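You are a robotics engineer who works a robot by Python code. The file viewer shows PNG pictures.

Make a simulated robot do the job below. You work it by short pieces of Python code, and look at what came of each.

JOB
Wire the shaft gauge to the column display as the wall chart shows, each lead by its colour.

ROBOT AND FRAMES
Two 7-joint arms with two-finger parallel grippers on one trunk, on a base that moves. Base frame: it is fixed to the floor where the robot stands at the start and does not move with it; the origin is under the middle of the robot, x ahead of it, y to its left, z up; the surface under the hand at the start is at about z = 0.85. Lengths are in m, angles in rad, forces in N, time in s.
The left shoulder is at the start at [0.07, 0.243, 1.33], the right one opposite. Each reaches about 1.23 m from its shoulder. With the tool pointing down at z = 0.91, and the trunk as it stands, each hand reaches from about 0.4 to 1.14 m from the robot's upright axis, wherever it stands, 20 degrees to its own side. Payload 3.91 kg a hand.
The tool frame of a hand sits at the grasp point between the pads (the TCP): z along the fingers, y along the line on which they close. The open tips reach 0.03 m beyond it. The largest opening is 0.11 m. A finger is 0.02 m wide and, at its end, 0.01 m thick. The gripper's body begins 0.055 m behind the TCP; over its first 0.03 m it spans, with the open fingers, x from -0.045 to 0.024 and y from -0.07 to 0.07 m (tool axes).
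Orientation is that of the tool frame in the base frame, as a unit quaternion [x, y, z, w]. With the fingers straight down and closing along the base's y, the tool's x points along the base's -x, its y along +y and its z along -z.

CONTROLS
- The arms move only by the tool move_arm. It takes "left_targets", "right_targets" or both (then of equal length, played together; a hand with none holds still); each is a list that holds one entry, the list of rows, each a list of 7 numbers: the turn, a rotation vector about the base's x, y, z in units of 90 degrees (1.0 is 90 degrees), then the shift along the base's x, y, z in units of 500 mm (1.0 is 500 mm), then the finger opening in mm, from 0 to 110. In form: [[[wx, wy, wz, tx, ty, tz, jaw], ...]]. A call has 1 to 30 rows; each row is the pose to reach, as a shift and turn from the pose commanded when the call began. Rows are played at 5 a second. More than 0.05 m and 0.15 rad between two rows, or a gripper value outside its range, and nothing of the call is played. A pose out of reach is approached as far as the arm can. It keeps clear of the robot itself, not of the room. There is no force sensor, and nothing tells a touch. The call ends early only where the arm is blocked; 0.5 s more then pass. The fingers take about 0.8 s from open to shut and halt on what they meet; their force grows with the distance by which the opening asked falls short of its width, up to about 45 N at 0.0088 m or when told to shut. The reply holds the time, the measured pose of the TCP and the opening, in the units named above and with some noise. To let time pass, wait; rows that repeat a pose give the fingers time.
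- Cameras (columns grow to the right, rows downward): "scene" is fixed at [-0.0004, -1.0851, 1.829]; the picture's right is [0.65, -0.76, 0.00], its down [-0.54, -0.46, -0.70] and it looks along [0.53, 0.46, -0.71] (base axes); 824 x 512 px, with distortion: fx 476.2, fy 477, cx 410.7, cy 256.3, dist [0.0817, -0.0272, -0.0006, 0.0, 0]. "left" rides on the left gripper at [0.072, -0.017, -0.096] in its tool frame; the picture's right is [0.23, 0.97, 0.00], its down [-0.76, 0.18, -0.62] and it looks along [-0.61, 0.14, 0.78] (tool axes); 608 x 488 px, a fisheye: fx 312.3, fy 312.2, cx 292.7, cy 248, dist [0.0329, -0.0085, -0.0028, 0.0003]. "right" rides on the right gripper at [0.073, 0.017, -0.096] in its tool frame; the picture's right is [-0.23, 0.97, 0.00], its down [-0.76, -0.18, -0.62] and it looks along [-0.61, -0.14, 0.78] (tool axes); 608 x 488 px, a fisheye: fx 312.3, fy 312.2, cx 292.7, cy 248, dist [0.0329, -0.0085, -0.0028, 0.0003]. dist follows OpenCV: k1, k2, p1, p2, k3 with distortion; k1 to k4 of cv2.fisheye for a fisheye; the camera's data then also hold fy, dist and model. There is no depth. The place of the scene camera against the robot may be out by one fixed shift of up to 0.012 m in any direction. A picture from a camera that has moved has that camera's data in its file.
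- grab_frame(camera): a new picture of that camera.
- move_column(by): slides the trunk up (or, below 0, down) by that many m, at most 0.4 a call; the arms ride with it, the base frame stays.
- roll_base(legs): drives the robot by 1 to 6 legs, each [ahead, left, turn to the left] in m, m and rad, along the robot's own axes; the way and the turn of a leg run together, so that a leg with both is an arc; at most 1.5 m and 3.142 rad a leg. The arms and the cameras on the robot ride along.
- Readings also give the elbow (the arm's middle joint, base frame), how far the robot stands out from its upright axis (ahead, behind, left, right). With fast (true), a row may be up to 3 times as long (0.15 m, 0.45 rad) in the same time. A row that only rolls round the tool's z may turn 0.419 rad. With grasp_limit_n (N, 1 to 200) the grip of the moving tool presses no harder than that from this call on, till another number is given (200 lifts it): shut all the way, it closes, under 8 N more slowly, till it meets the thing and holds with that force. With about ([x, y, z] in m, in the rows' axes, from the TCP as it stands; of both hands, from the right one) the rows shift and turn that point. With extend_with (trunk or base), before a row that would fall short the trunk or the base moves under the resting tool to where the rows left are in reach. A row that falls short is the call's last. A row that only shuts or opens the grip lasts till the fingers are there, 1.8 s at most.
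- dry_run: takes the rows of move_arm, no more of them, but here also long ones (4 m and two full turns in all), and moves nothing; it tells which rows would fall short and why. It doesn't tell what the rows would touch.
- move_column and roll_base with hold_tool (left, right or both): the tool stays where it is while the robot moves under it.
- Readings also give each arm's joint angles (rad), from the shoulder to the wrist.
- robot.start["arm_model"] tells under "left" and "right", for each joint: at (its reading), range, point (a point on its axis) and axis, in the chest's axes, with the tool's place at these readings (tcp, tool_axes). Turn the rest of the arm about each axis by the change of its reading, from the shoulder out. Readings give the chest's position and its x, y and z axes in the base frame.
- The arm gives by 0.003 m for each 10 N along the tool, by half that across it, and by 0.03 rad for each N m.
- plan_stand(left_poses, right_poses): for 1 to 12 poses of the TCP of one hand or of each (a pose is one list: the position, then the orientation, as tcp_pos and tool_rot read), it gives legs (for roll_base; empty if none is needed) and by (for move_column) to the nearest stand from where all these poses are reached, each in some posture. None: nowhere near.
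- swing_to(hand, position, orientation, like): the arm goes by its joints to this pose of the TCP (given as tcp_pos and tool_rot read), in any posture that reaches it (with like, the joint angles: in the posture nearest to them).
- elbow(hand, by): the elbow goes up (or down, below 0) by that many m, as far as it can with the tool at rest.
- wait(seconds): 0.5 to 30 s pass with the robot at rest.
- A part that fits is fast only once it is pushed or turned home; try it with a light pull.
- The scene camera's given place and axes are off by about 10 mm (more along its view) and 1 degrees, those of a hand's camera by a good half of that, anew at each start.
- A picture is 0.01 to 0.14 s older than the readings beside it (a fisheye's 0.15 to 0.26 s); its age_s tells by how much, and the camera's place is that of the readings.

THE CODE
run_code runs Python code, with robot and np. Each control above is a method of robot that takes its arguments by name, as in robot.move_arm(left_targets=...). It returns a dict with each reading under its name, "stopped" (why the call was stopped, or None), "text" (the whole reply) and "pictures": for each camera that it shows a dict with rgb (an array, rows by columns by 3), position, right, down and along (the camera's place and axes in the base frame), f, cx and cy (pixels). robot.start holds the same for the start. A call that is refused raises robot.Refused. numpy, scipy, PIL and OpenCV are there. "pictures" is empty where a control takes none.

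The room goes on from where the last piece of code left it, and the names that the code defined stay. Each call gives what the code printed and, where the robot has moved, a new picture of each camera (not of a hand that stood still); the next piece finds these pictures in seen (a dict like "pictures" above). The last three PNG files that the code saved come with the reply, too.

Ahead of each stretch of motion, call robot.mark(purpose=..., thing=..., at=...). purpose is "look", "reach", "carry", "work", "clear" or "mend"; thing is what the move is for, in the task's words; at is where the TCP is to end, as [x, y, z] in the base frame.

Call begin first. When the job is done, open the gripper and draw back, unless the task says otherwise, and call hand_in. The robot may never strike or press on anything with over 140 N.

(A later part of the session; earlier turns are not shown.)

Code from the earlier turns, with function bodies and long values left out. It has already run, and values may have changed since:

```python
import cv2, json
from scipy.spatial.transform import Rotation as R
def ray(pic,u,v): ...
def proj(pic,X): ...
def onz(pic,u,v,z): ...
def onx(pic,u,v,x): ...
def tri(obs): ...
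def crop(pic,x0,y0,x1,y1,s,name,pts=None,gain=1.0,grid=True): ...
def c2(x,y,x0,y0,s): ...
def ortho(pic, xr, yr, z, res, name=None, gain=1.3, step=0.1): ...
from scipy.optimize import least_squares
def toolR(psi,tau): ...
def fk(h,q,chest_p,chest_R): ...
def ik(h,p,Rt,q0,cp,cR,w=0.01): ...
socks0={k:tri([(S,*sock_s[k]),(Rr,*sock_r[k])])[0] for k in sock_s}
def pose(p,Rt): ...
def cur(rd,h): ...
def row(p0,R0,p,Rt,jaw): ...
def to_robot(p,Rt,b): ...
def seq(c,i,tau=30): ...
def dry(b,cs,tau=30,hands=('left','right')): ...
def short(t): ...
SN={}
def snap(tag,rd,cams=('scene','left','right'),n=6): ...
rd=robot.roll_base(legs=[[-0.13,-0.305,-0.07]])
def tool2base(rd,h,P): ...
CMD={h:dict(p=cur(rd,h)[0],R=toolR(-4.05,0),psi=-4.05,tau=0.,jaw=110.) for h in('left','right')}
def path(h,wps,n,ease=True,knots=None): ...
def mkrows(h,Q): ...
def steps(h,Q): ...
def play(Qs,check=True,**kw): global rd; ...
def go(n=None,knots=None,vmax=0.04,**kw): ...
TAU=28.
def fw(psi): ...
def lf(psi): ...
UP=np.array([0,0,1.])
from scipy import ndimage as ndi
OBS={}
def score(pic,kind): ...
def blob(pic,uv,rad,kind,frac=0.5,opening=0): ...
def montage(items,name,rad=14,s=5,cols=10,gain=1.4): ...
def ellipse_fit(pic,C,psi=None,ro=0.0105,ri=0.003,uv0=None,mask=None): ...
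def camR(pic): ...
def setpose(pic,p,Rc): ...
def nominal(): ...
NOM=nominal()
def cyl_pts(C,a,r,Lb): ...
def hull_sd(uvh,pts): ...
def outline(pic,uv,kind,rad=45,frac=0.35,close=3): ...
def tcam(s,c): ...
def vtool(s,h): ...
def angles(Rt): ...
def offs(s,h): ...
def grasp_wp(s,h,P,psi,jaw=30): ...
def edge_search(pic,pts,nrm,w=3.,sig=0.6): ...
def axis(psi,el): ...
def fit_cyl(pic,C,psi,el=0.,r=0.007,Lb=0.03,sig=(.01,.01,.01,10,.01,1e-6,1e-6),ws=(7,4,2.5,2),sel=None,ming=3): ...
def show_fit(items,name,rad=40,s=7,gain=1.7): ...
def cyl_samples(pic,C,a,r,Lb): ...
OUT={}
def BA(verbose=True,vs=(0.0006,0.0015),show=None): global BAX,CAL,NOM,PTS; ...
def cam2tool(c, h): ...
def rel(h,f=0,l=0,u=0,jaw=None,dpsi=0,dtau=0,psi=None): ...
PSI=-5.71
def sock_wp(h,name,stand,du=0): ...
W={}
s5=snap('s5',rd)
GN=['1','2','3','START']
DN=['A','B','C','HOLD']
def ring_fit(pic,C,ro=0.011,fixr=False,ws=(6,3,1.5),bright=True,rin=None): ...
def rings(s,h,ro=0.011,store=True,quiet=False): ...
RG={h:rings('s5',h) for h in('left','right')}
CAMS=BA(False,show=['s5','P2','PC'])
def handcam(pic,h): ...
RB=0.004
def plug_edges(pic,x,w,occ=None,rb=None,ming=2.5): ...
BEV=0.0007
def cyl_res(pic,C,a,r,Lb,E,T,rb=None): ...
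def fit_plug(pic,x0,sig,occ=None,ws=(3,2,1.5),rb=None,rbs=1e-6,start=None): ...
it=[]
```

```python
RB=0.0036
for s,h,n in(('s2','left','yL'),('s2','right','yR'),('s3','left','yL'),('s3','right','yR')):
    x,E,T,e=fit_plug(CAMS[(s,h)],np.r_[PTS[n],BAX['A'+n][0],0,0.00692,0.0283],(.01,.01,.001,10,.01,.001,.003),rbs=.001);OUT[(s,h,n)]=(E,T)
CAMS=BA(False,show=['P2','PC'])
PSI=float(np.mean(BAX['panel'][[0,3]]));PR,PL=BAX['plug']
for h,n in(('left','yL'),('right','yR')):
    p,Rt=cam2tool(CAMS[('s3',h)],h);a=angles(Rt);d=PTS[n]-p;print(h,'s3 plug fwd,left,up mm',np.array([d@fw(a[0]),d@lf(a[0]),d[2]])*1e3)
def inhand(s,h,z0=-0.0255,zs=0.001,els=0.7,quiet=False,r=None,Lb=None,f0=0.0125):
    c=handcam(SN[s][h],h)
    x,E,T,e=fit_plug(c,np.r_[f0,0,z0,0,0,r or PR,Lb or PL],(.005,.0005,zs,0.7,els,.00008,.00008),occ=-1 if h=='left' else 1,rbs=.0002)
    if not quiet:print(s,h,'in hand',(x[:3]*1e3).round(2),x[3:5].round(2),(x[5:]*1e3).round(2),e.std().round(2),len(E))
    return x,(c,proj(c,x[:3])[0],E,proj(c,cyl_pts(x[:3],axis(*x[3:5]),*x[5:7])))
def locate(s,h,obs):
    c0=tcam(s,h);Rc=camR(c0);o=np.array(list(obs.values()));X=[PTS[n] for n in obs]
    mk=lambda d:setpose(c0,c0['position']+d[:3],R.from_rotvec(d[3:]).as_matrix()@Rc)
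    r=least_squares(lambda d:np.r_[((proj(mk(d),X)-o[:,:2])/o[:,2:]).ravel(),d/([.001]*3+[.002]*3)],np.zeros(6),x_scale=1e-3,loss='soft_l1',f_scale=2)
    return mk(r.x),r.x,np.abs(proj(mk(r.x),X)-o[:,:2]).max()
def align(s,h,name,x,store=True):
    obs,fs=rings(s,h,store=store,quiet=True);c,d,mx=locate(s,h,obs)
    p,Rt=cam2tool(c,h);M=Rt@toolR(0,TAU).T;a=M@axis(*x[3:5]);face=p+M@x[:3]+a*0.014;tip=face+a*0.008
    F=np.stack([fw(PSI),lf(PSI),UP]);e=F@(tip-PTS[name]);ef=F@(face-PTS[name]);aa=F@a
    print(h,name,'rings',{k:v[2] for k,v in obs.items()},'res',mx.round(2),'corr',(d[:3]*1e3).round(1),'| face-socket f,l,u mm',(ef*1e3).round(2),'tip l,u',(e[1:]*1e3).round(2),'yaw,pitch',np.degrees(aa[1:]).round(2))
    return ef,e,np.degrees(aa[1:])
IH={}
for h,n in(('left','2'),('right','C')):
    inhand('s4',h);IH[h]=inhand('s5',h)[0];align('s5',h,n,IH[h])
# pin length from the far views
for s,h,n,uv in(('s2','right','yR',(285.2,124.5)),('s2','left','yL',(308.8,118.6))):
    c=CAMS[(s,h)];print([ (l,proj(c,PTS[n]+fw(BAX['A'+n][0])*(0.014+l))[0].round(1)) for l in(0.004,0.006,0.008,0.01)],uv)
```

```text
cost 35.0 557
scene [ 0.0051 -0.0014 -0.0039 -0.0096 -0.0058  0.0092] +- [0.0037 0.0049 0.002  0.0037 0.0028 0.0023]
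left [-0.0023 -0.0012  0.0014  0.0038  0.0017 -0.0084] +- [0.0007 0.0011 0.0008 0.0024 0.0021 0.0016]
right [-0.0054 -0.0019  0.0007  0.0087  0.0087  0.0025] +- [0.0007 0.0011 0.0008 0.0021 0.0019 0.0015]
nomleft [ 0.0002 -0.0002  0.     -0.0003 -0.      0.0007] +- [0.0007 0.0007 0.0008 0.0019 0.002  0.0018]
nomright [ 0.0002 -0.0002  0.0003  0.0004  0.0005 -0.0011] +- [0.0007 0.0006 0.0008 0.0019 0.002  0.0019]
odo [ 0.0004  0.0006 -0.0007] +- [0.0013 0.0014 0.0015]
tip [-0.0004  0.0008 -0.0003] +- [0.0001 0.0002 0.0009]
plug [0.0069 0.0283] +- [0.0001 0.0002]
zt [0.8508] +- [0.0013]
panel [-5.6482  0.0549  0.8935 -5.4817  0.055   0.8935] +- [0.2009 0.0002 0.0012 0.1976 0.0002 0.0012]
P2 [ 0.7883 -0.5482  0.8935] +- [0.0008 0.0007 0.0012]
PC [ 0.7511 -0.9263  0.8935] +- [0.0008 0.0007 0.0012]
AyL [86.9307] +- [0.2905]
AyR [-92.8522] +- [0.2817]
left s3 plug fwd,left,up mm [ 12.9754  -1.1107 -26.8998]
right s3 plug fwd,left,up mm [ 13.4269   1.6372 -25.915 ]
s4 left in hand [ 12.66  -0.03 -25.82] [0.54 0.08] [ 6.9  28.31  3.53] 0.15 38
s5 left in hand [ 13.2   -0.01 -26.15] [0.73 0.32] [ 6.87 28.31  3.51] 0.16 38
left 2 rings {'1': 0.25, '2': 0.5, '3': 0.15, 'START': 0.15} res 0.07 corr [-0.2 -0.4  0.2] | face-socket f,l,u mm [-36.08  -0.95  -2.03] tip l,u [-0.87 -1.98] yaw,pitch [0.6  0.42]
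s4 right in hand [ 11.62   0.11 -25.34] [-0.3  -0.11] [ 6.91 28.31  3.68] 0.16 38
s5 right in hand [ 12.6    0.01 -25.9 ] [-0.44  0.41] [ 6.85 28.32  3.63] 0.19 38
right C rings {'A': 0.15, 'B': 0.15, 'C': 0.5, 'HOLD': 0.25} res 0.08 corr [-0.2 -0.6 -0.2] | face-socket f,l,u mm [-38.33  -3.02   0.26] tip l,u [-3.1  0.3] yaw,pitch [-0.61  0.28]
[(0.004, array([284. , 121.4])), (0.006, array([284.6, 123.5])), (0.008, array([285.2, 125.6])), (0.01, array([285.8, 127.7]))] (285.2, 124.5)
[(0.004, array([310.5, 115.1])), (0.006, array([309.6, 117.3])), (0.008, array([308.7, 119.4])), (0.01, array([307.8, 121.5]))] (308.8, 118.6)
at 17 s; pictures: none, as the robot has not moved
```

```python
Q={}
for h,n in(('left','2'),('right','C')):
    IH[h]=inhand('s5',h,zs=0.0005,els=0.3)[0];ef,e,aa=align('s5',h,n,IH[h],store=False)
    t=rel(h,-0.013-ef[0],-e[1],-e[2],psi=PSI,dpsi=-0.0)
    Q[h]=[(t[:3],t[3],t[4],0)]
robot.mark(purpose='carry',thing='yellow plugs onto the axes of sockets 2 and C',at=list(map(float,Q['right'][0][0])))
go(n=4,**Q)
s6=snap('s6',rd);it=[]
for h,n in(('left','2'),('right','C')):
    x,i=inhand('s6',h,zs=0.0005,els=0.3);it.append(i);align('s6',h,n,x);IH[h]=x
show_fit(it,'a.png',rad=45,s=7,gain=2)
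```

```text
s5 left in hand [ 12.59  -0.12 -25.78] [0.78 0.07] [ 6.84 28.31  3.48] 0.16 38
left 2 rings {'1': 0.25, '2': 0.5, '3': 0.15, 'START': 0.15} res 0.07 corr [-0.2 -0.4  0.2] | face-socket f,l,u mm [-36.69  -1.04  -1.72] tip l,u [-0.95 -1.7 ] yaw,pitch [0.65 0.17]
s5 right in hand [ 12.12   0.06 -25.6 ] [-0.48  0.13] [ 6.84 28.32  3.59] 0.2 38
right C rings {'A': 0.15, 'B': 0.15, 'C': 0.5, 'HOLD': 0.25} res 0.08 corr [-0.2 -0.6 -0.2] | face-socket f,l,u mm [-38.81  -2.98   0.49] tip l,u [-3.07  0.49] yaw,pitch [-0.65 -0.  ]
rows 4
t 18.0 stopped None
left [ 0.7493 -0.5426  0.9206] err mm [-0.7  3.8  1.2] rot err deg [ 0.33 -0.06  0.12] jaw 0.0119 q [1.564, 0.063, -2.044, 1.307, -2.005, 0.991, -1.669] elbow [0.4871, -0.1109, 1.314]
right [ 0.7133 -0.9208  0.9185] err mm [-1.2  2.   0.7] rot err deg [0.23 0.19 0.1 ] jaw 0.012 q [0.771, 0.984, -0.838, 1.478, 0.969, -1.096, 0.414] elbow [0.1255, -1.0046, 1.1217]
s6 left in hand [ 12.81  -0.16 -25.98] [ 0.44 -0.07] [ 6.87 28.3   3.5 ] 0.32 38
left 2 rings {'1': 0.15, '2': 0.5, '3': 0.15, 'START': 0.15} res 0.61 corr [ 0.2 -1.8 -1. ] | face-socket f,l,u mm [-12.47  -0.46  -0.53] tip l,u [-0.43 -0.53] yaw,pitch [0.23 0.  ]
s6 right in hand [ 11.93   0.16 -25.51] [-0.2   0.12] [ 6.87 28.32  3.61] 0.19 38
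right C rings {'A': 0.15, 'B': 0.15, 'HOLD': 0.15} res 0.08 corr [-0.4 -0.4 -1.4] | face-socket f,l,u mm [-13.24   0.57  -1.45] tip l,u [ 0.55 -1.45] yaw,pitch [-0.17 -0.07]
at 18 s; pictures: scene, right, left, a.png
```

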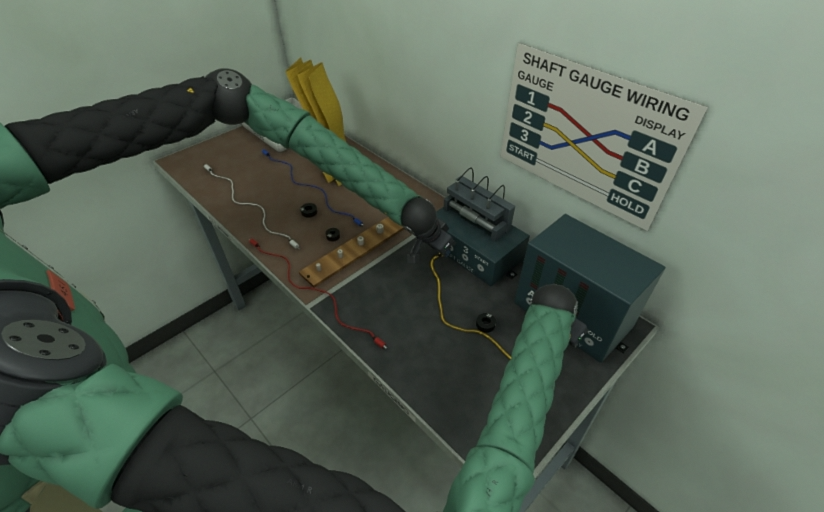

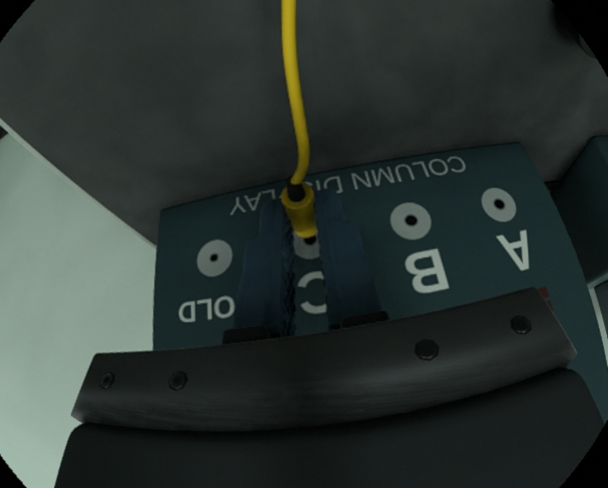

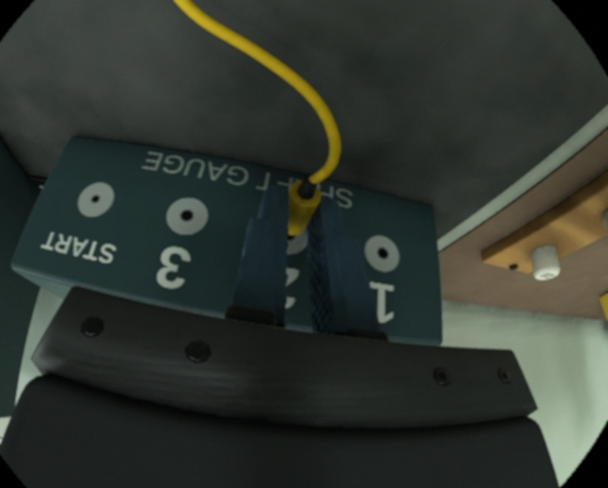

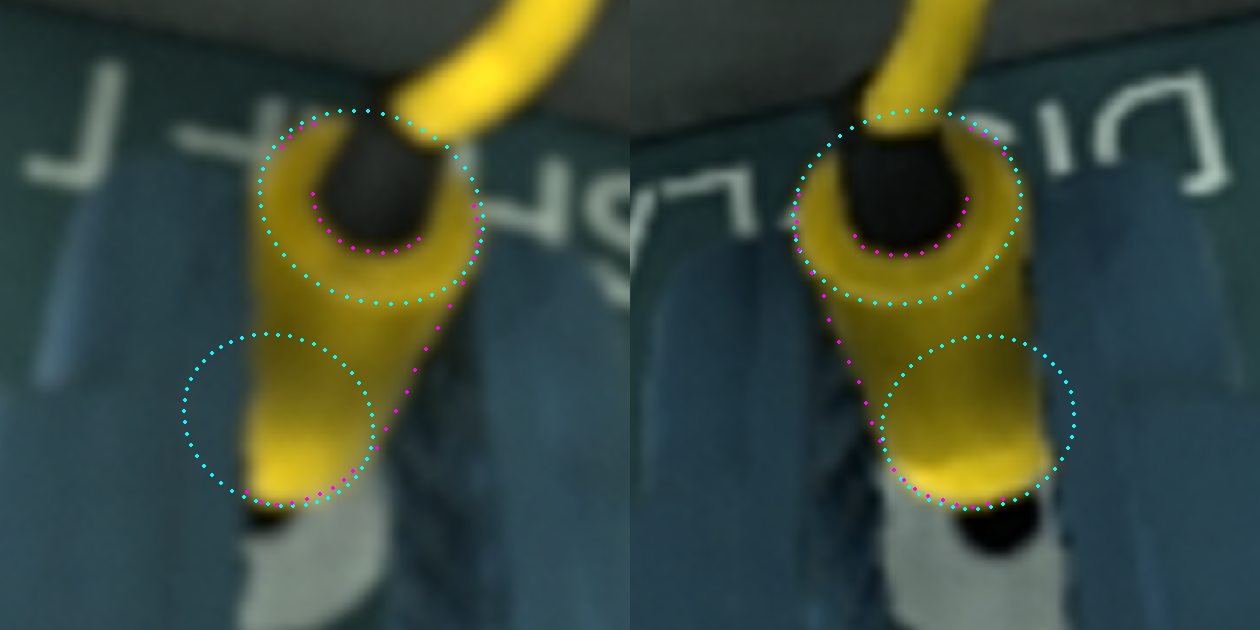

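```python
OBS.pop(('s6','left','2'),None)
Q={}
for h,n in(('left','2'),('right','C')):
    ef,e,aa=align('s6',h,n,IH[h],store=False)
    Q[h]=np.array([rel(h,d-ef[0],-e[1],-e[2],psi=PSI) for d in(-0.0115,-0.0095,-0.007,-0.004,-0.001)])
robot.mark(purpose='work',thing='yellow plugs into sockets 2 and C',at=list(map(float,Q['right'][-1][:3])))
play(Q)
s7=snap('s7',rd);it=[]
for h,n in(('left','2'),('right','C')):
    x,i=inhand('s7',h,zs=0.0005,els=0.7);it.append(i);align('s7',h,n,x,store=False)
show_fit(it,'a.png',rad=45,s=7,gain=2)
```

```text
left 2 rings {'1': 0.15, '2': 0.5, '3': 0.15, 'START': 0.15} res 0.61 corr [ 0.2 -1.8 -1. ] | face-socket f,l,u mm [-12.47  -0.46  -0.53] tip l,u [-0.43 -0.53] yaw,pitch [0.23 0.  ]
right C rings {'A': 0.15, 'B': 0.15, 'HOLD': 0.15} res 0.08 corr [-0.4 -0.4 -1.4] | face-socket f,l,u mm [-13.24   0.57  -1.45] tip l,u [ 0.55 -1.45] yaw,pitch [-0.17 -0.07]
t 19.4 stopped None
left [ 0.7557 -0.545   0.9216] err mm [-5.8  2.1  1.7] rot err deg [0.52 0.4  0.4 ] jaw 0.0119 q [1.559, 0.052, -2.039, 1.271, -1.981, 0.993, -1.7] elbow [0.4853, -0.1164, 1.3096]
right [ 0.7213 -0.9212  0.9216] err mm [-5.4  3.3  2.3] rot err deg [0.24 0.89 0.2 ] jaw 0.012 q [0.791, 0.963, -0.84, 1.442, 0.977, -1.112, 0.389] elbow [0.1331, -0.999, 1.1171]
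s7 left in hand [ 12.53  -0.08 -25.98] [ 0.58 -0.4 ] [ 6.85 28.3   3.55] 0.25 38
left 2 rings {'1': 0.15, '3': 0.15, 'START': 0.15} res 0.12 corr [-0.6  0.8 -0.5] | face-socket f,l,u mm [-5.89 -0.19  0.86] tip l,u [-0.09  0.76] yaw,pitch [ 0.74 -0.7 ]
s7 right in hand [ 12.21   0.02 -25.76] [-0.54  0.05] [ 6.83 28.31  3.64] 0.21 37
right C rings {'A': 0.15, 'B': 0.15, 'HOLD': 0.15} res 0.15 corr [-0.3 -1.3 -1.1] | face-socket f,l,u mm [-4.79  0.28  0.82] tip l,u [0.21 0.7 ] yaw,pitch [-0.47 -0.9 ]
at 19 s; pictures: scene, right, left, a.png
```

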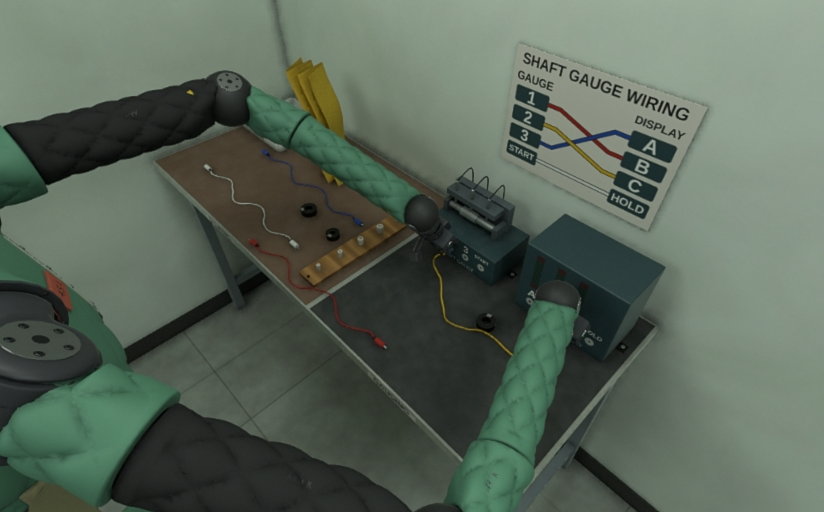

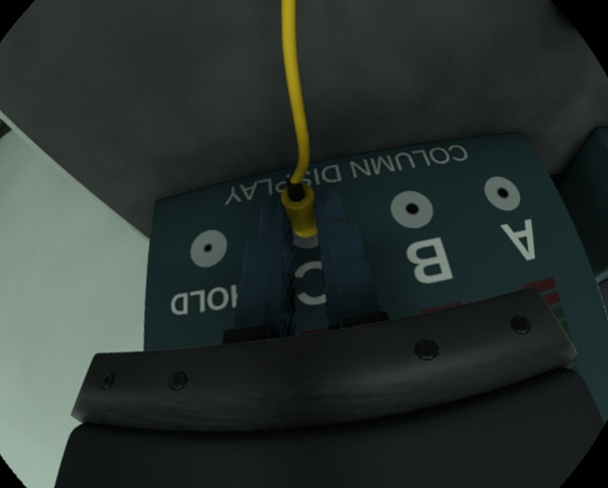

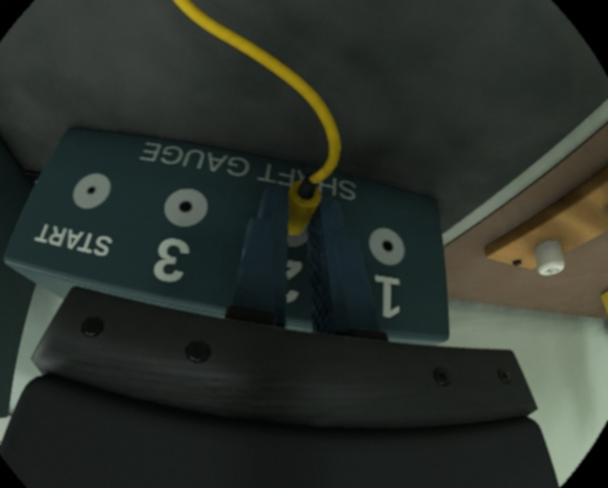

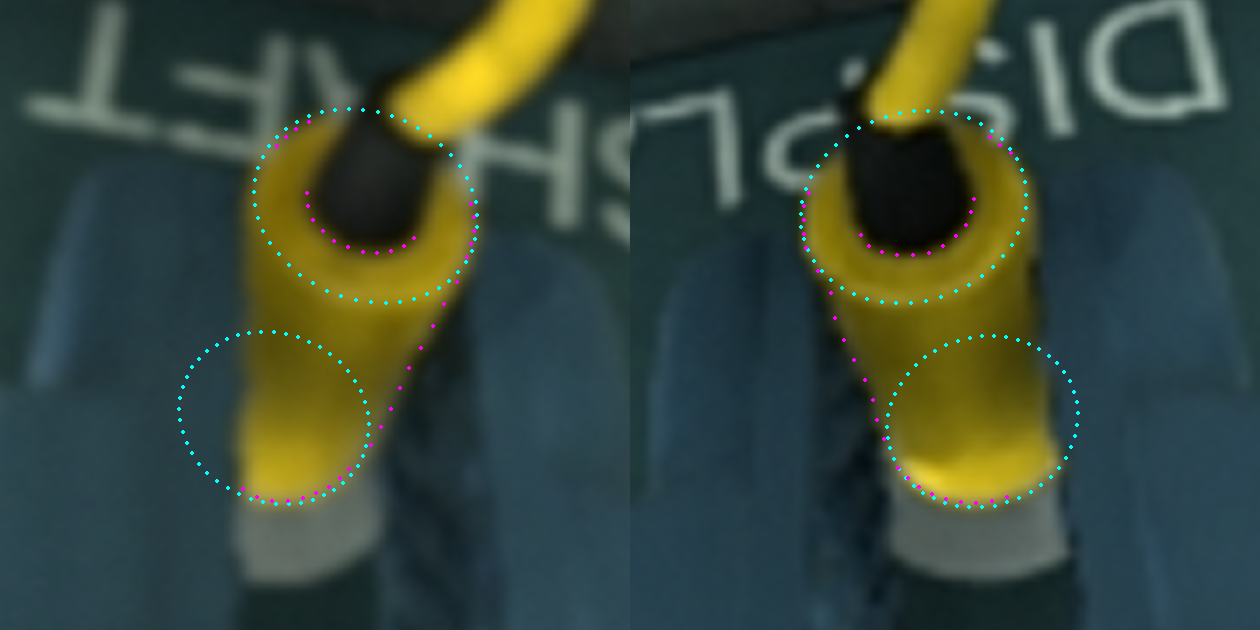

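```python
for s in('s5','s6','s7'):
    r_=SN[s]['rd'];print(s,r_['chest position'],r_['chest axes'][2],r_['robot x, y, heading'])
    for h in('left','right'):
        p,Rt,_=fk(h,r_[h+'_joint angles'],np.array(r_['chest position']),np.array(r_['chest axes']).T)
        print('   ',h,((np.array(r_[h+'_tcp_pos'])-p)*1e3).round(1),np.array(angles(Rt)).round(2),np.array(angles(vtool(s,h)[1])).round(2))
it=[]
for s,h,n in(('s0','right','yL'),('s1','right','yR'),('s1','left','yL'),('s0','scene','yR'),('s1','right','rR'),('s1','left','wR'),('s0','left','bR'),('s0','scene','wR')):
    c=CAMS[(s,h)];a=fw(BAX['A'+n][0]) if 'A'+n in BAX else fw(-95.6)
    it.append((c,proj(c,PTS[n]+a*0.012)[0],proj(c,[PTS[n]+a*(0.014+l) for l in(0,0.005,0.01,0.015)]),[]))
show_fit(it[:4],'a.png',rad=14,s=12,gain=1.4);show_fit(it[4:],'b.png',rad=14,s=12,gain=1.4)
show_fit([(CAMS[('s2',h)],proj(CAMS[('s2',h)],PTS[n]+fw(BAX['A'+n][0])*0.018)[0],[],proj(CAMS[('s2',h)],cyl_pts(PTS[n]+fw(BAX['A'+n][0])*0.018,fw(BAX['A'+n][0]),0.0025,0.008)[48::3])) for h,n in(('left','yL'),('right','yR'))],'c.png',rad=16,s=16)
```

```text
s5 [-0.1273, -0.3154, 1.3341] [0.01, -0.0055, 0.9999] [-0.1376, -0.3099, -0.068]
    left [  7.7  -3.2 -10.7] [-5.74 28.6  -0.07] [-5.72 28.1   0.14]
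    right [  7.3  -4.2 -11.2] [-5.64 28.41 -0.06] [-5.64 27.88  0.2 ]
s6 [-0.1271, -0.3153, 1.3342] [0.0101, -0.0054, 0.9999] [-0.1376, -0.3099, -0.068]
    left [ 8.7 -4.1 -8.6] [-5.59 28.48  0.01] [-5.66 28.09  0.24]
    right [  7.8  -5.6 -11.7] [-5.57 28.31 -0.02] [-5.62 27.86  0.27]
s7 [-0.1297, -0.3137, 1.3348] [0.008, -0.0045, 1.0] [-0.1378, -0.3099, -0.068]
    left [  7.5  -5.5 -10.8] [-5.3  28.12  0.24] [-5.42 27.72  0.63]
    right [  7.   -5.1 -12.3] [-5.48 27.69 -0.1 ] [-5.57 27.08  0.17]
at 19 s; pictures: a.png, b.png, c.png
```

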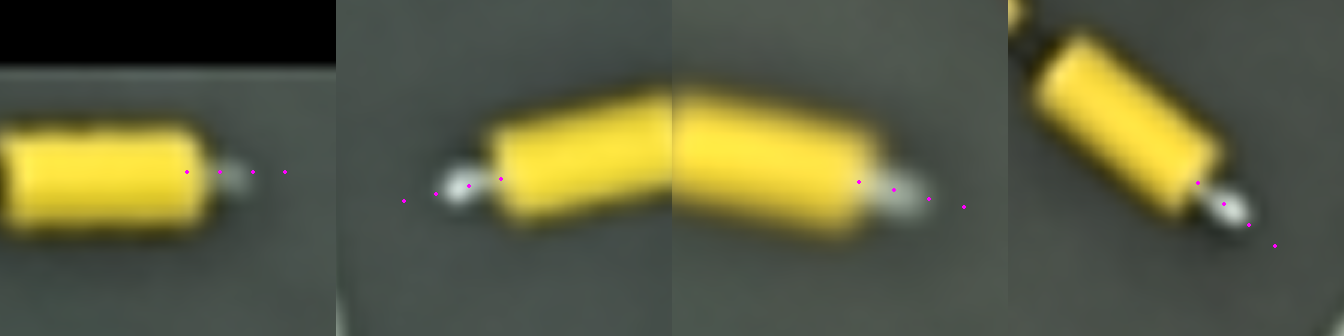

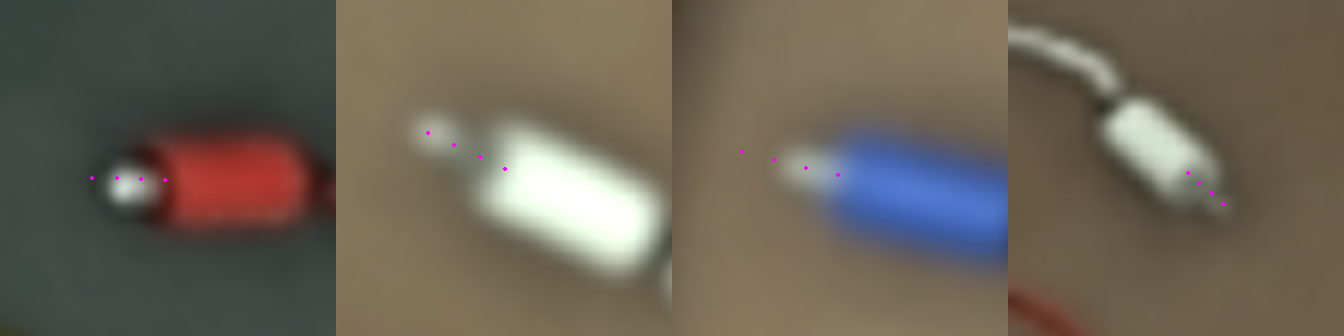

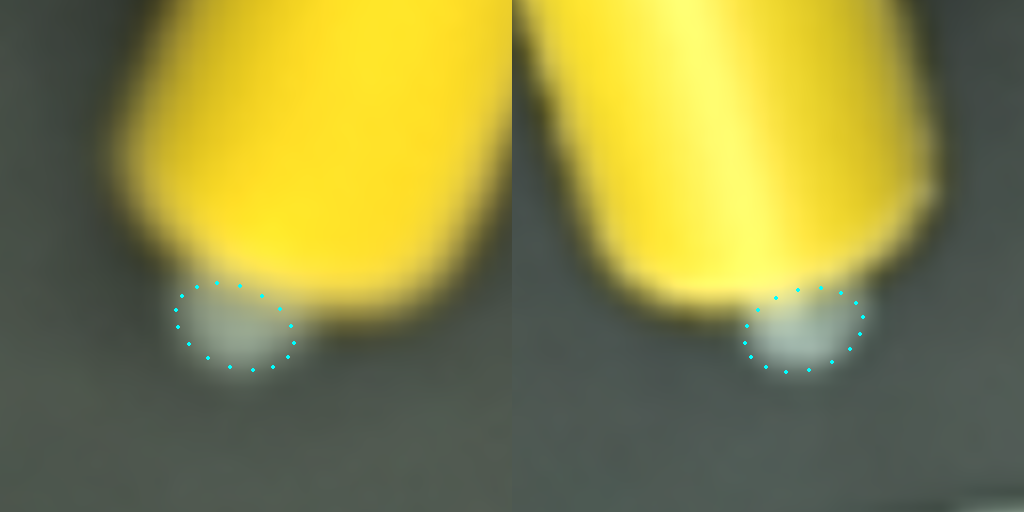

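```python
Q={h:np.array([rel(h,d*k,0,-0.0007,psi=PSI) for k in(0.25,0.5,0.75,1)]) for h,d in(('left',0.007),('right',0.006))}
robot.mark(purpose='work',thing='press the yellow plugs home in sockets 2 and C',at=list(map(float,Q['right'][-1][:3])))
play(Q)
s8=snap('s8',rd);it=[];print(rd['chest position'])
for h,n in(('left','2'),('right','C')):
    x,i=inhand('s8',h,zs=0.0005,els=0.7);it.append(i);align('s8',h,n,x,store=False)
show_fit(it,'a.png',rad=45,s=7,gain=2)
```

```text
t 20.6 stopped None
left [ 0.7605 -0.5447  0.9216] err mm [-7.9  3.1  2.4] rot err deg [0.69 0.51 0.2 ] jaw 0.0119 q [1.552, 0.045, -2.035, 1.244, -1.967, 0.991, -1.726] elbow [0.4838, -0.118, 1.3101]
right [ 0.7244 -0.9224  0.9217] err mm [-8.2  2.7  3.1] rot err deg [0.24 1.   0.2 ] jaw 0.012 q [0.799, 0.951, -0.841, 1.421, 0.979, -1.117, 0.377] elbow [0.1441, -0.998, 1.1161]
[-0.1328, -0.3128, 1.3333]
s8 left in hand [ 12.53  -0.08 -26.  ] [ 0.59 -0.49] [ 6.86 28.3   3.54] 0.19 38
left 2 rings {'1': 0.15, '3': 0.15, 'START': 0.15} res 0.07 corr [ 1.2 -0.9 -0.6] | face-socket f,l,u mm [-1.18 -0.14  0.77] tip l,u [-0.04  0.62] yaw,pitch [ 0.68 -1.03]
s8 right in hand [ 12.05   0.05 -25.7 ] [-0.51 -0.03] [ 6.86 28.31  3.65] 0.15 38
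right C rings {'A': 0.15, 'B': 0.15, 'HOLD': 0.15} res 0.08 corr [-0.2 -0.8 -0.3] | face-socket f,l,u mm [-0.67  0.22  0.76] tip l,u [0.16 0.59] yaw,pitch [-0.39 -1.2 ]
at 21 s; pictures: scene, right, left, a.png
```

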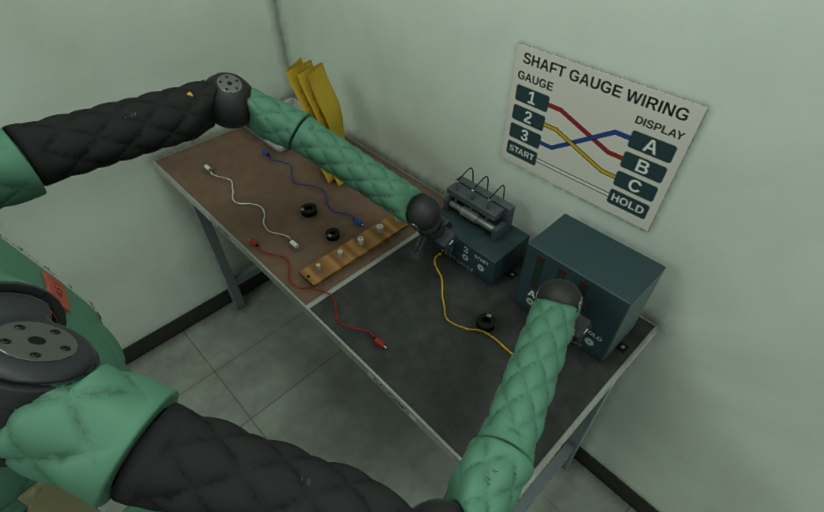

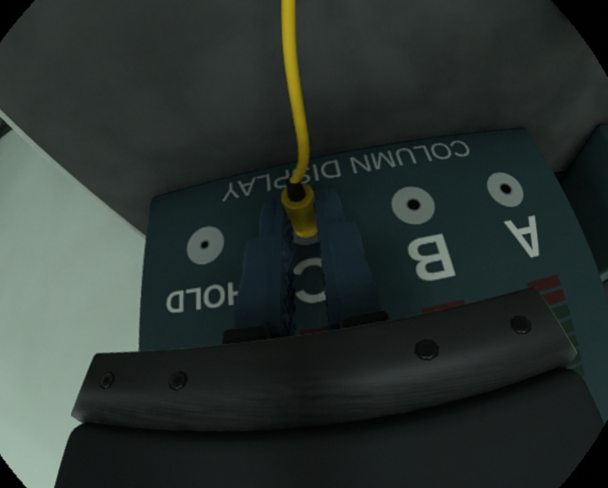

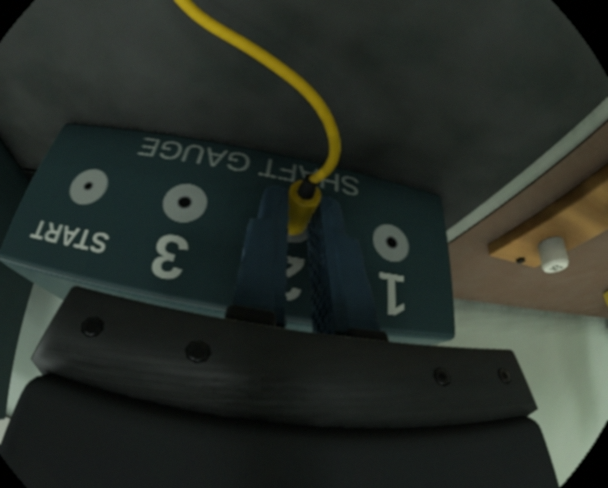

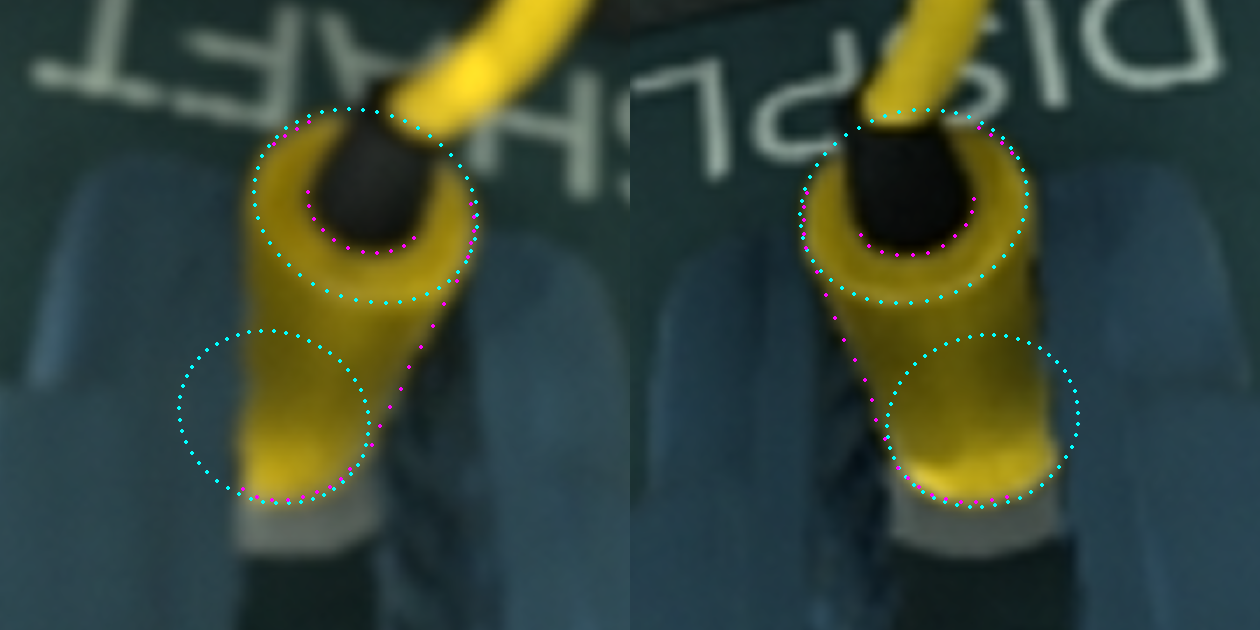

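```python
Q={h:np.array([rel(h,0.0022*k,0,-0.0006*k,psi=PSI) for k in(0.5,1)]) for h in('left','right')}
robot.mark(purpose='work',thing='press the yellow plugs home in sockets 2 and C',at=list(map(float,Q['right'][-1][:3])))
play(Q)
s9=snap('s9',rd);it=[];print(rd['chest position'])
for h,n in(('left','2'),('right','C')):
    x,i=inhand('s9',h,zs=0.0005,els=0.7);it.append(i);align('s9',h,n,x,store=False)
```

```text
t 21.1 stopped None
left [ 0.7606 -0.5447  0.9217] err mm [-10.    3.3   3.1] rot err deg [0.68 0.87 0.32] jaw 0.0119 q [1.55, 0.044, -2.035, 1.237, -1.958, 0.991, -1.737] elbow [0.4845, -0.1194, 1.309]
right [ 0.7245 -0.9225  0.9217] err mm [-10.3   2.8   3.7] rot err deg [0.36 1.13 0.23] jaw 0.0122 q [0.801, 0.948, -0.841, 1.414, 0.981, -1.119, 0.374] elbow [0.1434, -0.9936, 1.1133]
[-0.1348, -0.313, 1.3325]
s9 left in hand [ 12.58  -0.05 -26.03] [ 0.68 -0.49] [ 6.85 28.3   3.54] 0.19 38
left 2 rings {'1': 0.15, '3': 0.15, 'START': 0.15} res 0.04 corr [-0.2 -1.7 -0.4] | face-socket f,l,u mm [-1.09 -0.05  0.74] tip l,u [0.05 0.54] yaw,pitch [ 0.71 -1.41]
s9 right in hand [ 11.95   0.02 -25.67] [-0.6  -0.19] [ 6.88 28.31  3.63] 0.16 38
right C rings {'A': 0.15, 'B': 0.15, 'HOLD': 0.15} res 0.12 corr [ 0.6 -0.3 -0.5] | face-socket f,l,u mm [-0.79  0.16  0.77] tip l,u [0.09 0.58] yaw,pitch [-0.51 -1.38]
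at 21 s; pictures: scene
```

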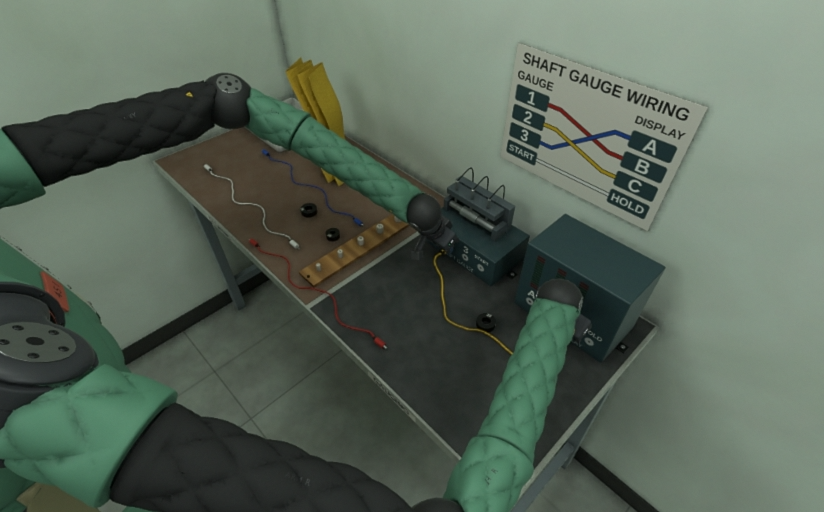

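```python
Q={h:np.array([rel(h,-0.0102*k,0,du*k,psi=PSI) for k in(0.45,0.85,1)]) for h,du in(('left',0.0015),('right',0.002))}
robot.mark(purpose='work',thing='light pull on the yellow plugs',at=list(map(float,Q['right'][-1][:3])))
play(Q)
s10=snap('s10',rd);it=[];print(rd['chest position'])
for h,n in(('left','2'),('right','C')):
    x,i=inhand('s10',h,zs=0.0005,els=0.7);it.append(i);align('s10',h,n,x,store=False)
```

```text
t 21.9 stopped None
left [ 0.7602 -0.5444  0.9212] err mm [-0.3  2.6  1.1] rot err deg [ 0.38 -0.17  0.37] jaw 0.0119 q [1.559, 0.052, -2.039, 1.271, -1.991, 0.986, -1.696] elbow [0.4849, -0.1142, 1.3142]
right [ 0.7241 -0.9225  0.9213] err mm [-0.6  1.8  1.3] rot err deg [0.18 0.31 0.32] jaw 0.0122 q [0.787, 0.965, -0.834, 1.443, 0.97, -1.105, 0.391] elbow [0.1341, -0.9998, 1.12]
[-0.127, -0.3145, 1.3326]
s10 left in hand [ 12.47  -0.11 -25.93] [ 0.48 -0.4 ] [ 6.86 28.3   3.55] 0.19 38
left 2 rings {'1': 0.15, '3': 0.15, 'START': 0.15} res 0.03 corr [ 0.5 -1.  -0.7] | face-socket f,l,u mm [-1.19 -0.1   0.74] tip l,u [-0.04  0.69] yaw,pitch [ 0.43 -0.32]
s10 right in hand [ 11.99   0.03 -25.69] [-0.5  -0.11] [ 6.87 28.31  3.6 ] 0.16 38
right C rings {'A': 0.15, 'B': 0.15, 'HOLD': 0.15} res 0.09 corr [ 0.3 -1.4 -1.1] | face-socket f,l,u mm [-0.66  0.04  0.64] tip l,u [-0.02  0.58] yaw,pitch [-0.44 -0.46]
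at 22 s; pictures: scene
```

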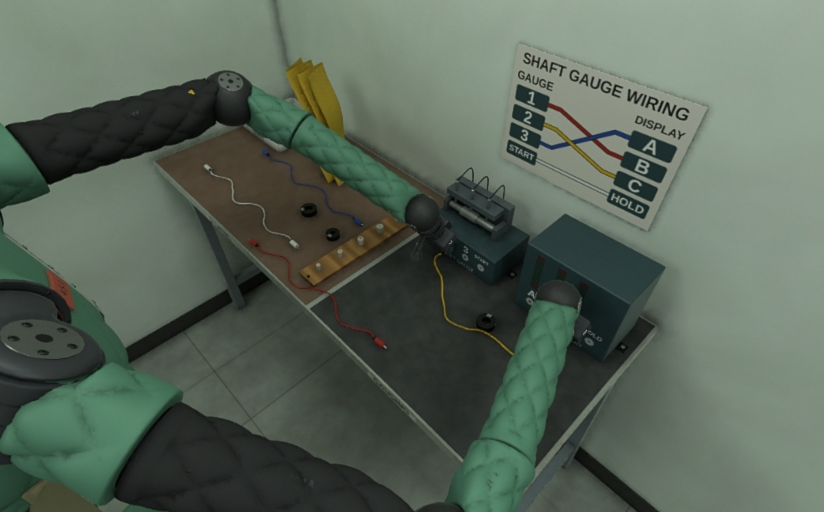

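```python
robot.mark(purpose='clear',thing='yellow lead',at=list(map(float,CMD['right']['p'])))
play({h:np.array([rel(h,jaw=32)]) for h in('left','right')})
s11=snap('s11',rd);it=[]
def seated(s,h,name,r=None,Lb=None,store=True):
    obs,fs=rings(s,h,store=store,quiet=True);c,d,mx=locate(s,h,obs)
    x,E,T,e=fit_plug(c,np.r_[PTS[name]-0.0145*fw(PSI),PSI,0,r or PR,Lb or PL],(.003,.003,.0001,1,1,.0003,.0005),rbs=.0003)
    F=np.stack([fw(PSI),lf(PSI),UP]);print(h,name,'seated: centre-socket',(F@(x[:3]-PTS[name])*1e3).round(2),x[3:5].round(2),(x[5:]*1e3).round(2),e.std().round(2))
    return (c,proj(c,x[:3])[0],E,proj(c,cyl_pts(x[:3],axis(*x[3:5]),*x[5:7])))
show_fit([seated('s11',h,n) for h,n in(('left','2'),('right','C'))],'a.png',rad=45,s=7,gain=2)
cs=tcam('s11','scene')
for n in('rL','rR'):
    uv=proj(cs,PTS[n])[0];print(n,PTS[n],uv,blob(s11['scene'],uv,13,'red'))
```

```text
t 23.0 stopped None
left [ 0.7605 -0.5435  0.9204] err mm [0.  3.5 0.3] rot err deg [ 0.33 -0.06  0.12] jaw 0.0319 q [1.559, 0.054, -2.039, 1.274, -1.993, 0.988, -1.695] elbow [0.4885, -0.1133, 1.309]
right [ 0.7246 -0.9219  0.921 ] err mm [-0.1  2.4  1. ] rot err deg [0.12 0.31 0.07] jaw 0.0323 q [0.785, 0.967, -0.834, 1.449, 0.972, -1.107, 0.394] elbow [0.1328, -1.0008, 1.119]
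left 2 seated: centre-socket [-13.87  -0.13   0.  ] [-5.31 -0.12] [ 6.88 28.52  3.51] 0.29
right C seated: centre-socket [-13.61   0.02   0.01] [-5.72 -0.37] [ 6.89 28.59  3.75] 0.23
rL [ 0.4631 -0.0721  0.8577] [252.9105 241.773 ] (np.float64(252.78051476432142), np.float64(241.59682309719267))
rR [ 0.4461 -0.594   0.8577] [378.8277 341.7328] (np.float64(378.9403992821834), np.float64(341.68095307940894))
at 23 s; pictures: scene, right, left, a.png
```

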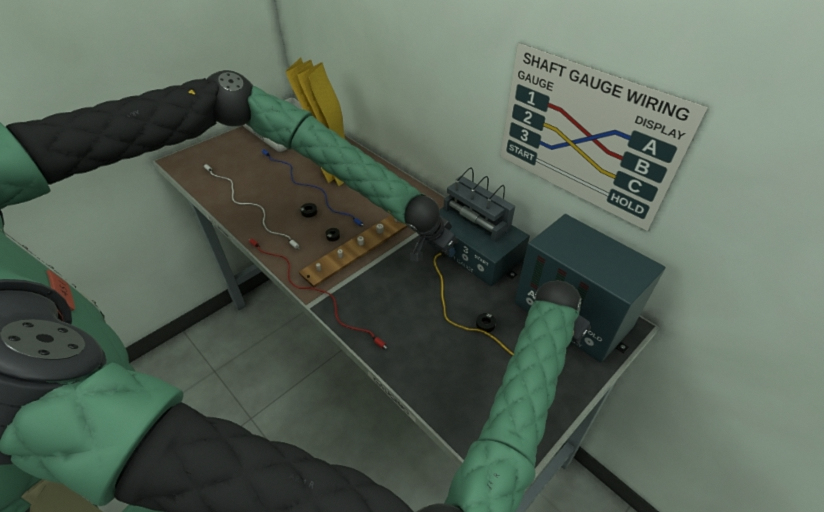

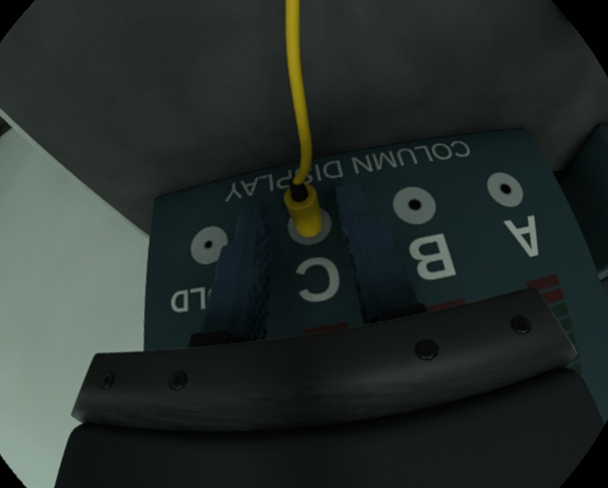

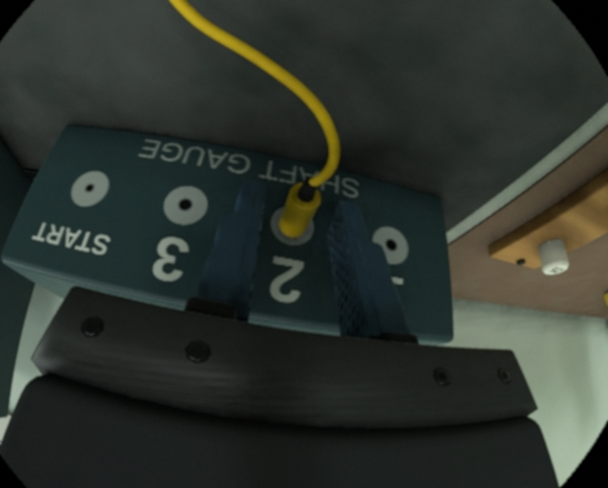

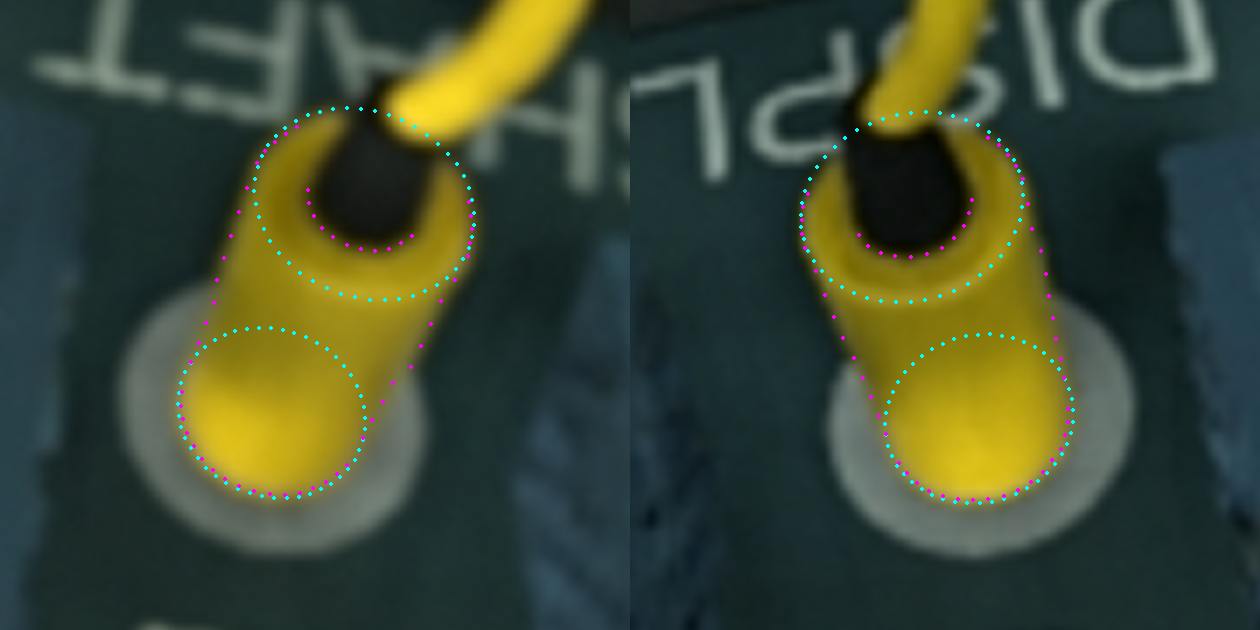

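```python
OFF={'left':np.array([-0.001,0.0018,0.0005]),'right':np.array([-0.0015,0.0015,0.0008])}
def pre_wp(h,P,psi,hgt=0.06,jaw=34):
    return (np.array([P[0],P[1],0.8835+hgt])-0.0135*fw(psi)-OFF[h],psi,TAU,jaw)
def to_pre(h,P,psi,zmid=1.0,hgt=0.06):
    c=CMD[h];e=pre_wp(h,P,psi,hgt)
    w1=c['p']-0.028*fw(PSI)+0.042*UP
    mid=(w1+e[0])/2;mid[2]=zmid
    w3=e[0]+0.08*(w1-e[0])*[1,1,0]+0.025*UP
    return [(w1,c['psi'],TAU,34),(mid,(c['psi']+psi)/2,TAU,34),(w3,psi+0.05*(c['psi']-psi),TAU,34),e]
W={'left':to_pre('left',PTS['rL'],85),'right':to_pre('right',PTS['rR'],-95)}
robot.mark(purpose='reach',thing='both plugs of the red lead',at=list(map(float,W['right'][-1][0])))
go(knots=[0.1,0.5,0.88,1],vmax=0.045,**W)
s12=snap('s12',rd)
def table_fit(s,h,P,psi,r=None,Lb=None,ws=(5,3,2,1.5),zs=0.0007,kind=None):
    c=tcam(s,h);P=np.array(P,float)
    if kind:
        uv=blob(c,proj(c,P)[0],38,kind,0.4);P=onz(c,*uv,P[2])
    x,E,T,e=fit_plug(c,np.r_[P,psi,0,r or PR,Lb or PL],(.01,.01,zs,15,.01,.0001,.0002),ws=ws,rbs=.0003)
    print(s,h,'table fit',x[:3],x[3].round(2),(x[5:]*1e3).round(2),e.std().round(2),len(E))
    return x,(c,proj(c,x[:3])[0],E,proj(c,cyl_pts(x[:3],axis(*x[3:5]),*x[5:7])))
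PR,PL=0.00688,0.0285
TF={h:table_fit('s12',h,PTS[n],ps,kind='red') for h,n,ps in(('left','rL',85),('right','rR',-95))}
show_fit([TF[h][1] for h in TF],'a.png',rad=45,s=7,gain=1.8)
```

```text
rows 27
t 29.5 stopped None
left [ 0.4626 -0.086   0.9434] err mm [-0.3  1.3  0.4] rot err deg [-0.06  0.22 -0.21] jaw 0.0342 q [1.672, 0.791, -2.171, 2.169, -1.911, 1.578, -0.15] elbow [0.3723, 0.2644, 1.3552]
right [ 0.4478 -0.58    0.9453] err mm [-1.   2.   2.6] rot err deg [0.07 0.18 0.03] jaw 0.0344 q [1.089, 0.813, -1.461, 2.11, 1.021, -1.998, 2.843] elbow [0.2412, -0.945, 1.149]
s12 left table fit [ 0.4639 -0.0745  0.8566] 87.9 [ 6.79 28.15  3.61] 0.15 56
s12 right table fit [ 0.4473 -0.5945  0.8568] -92.43 [ 6.81 28.2   3.62] 0.17 56
at 29 s; pictures: scene, right, left, a.png
```

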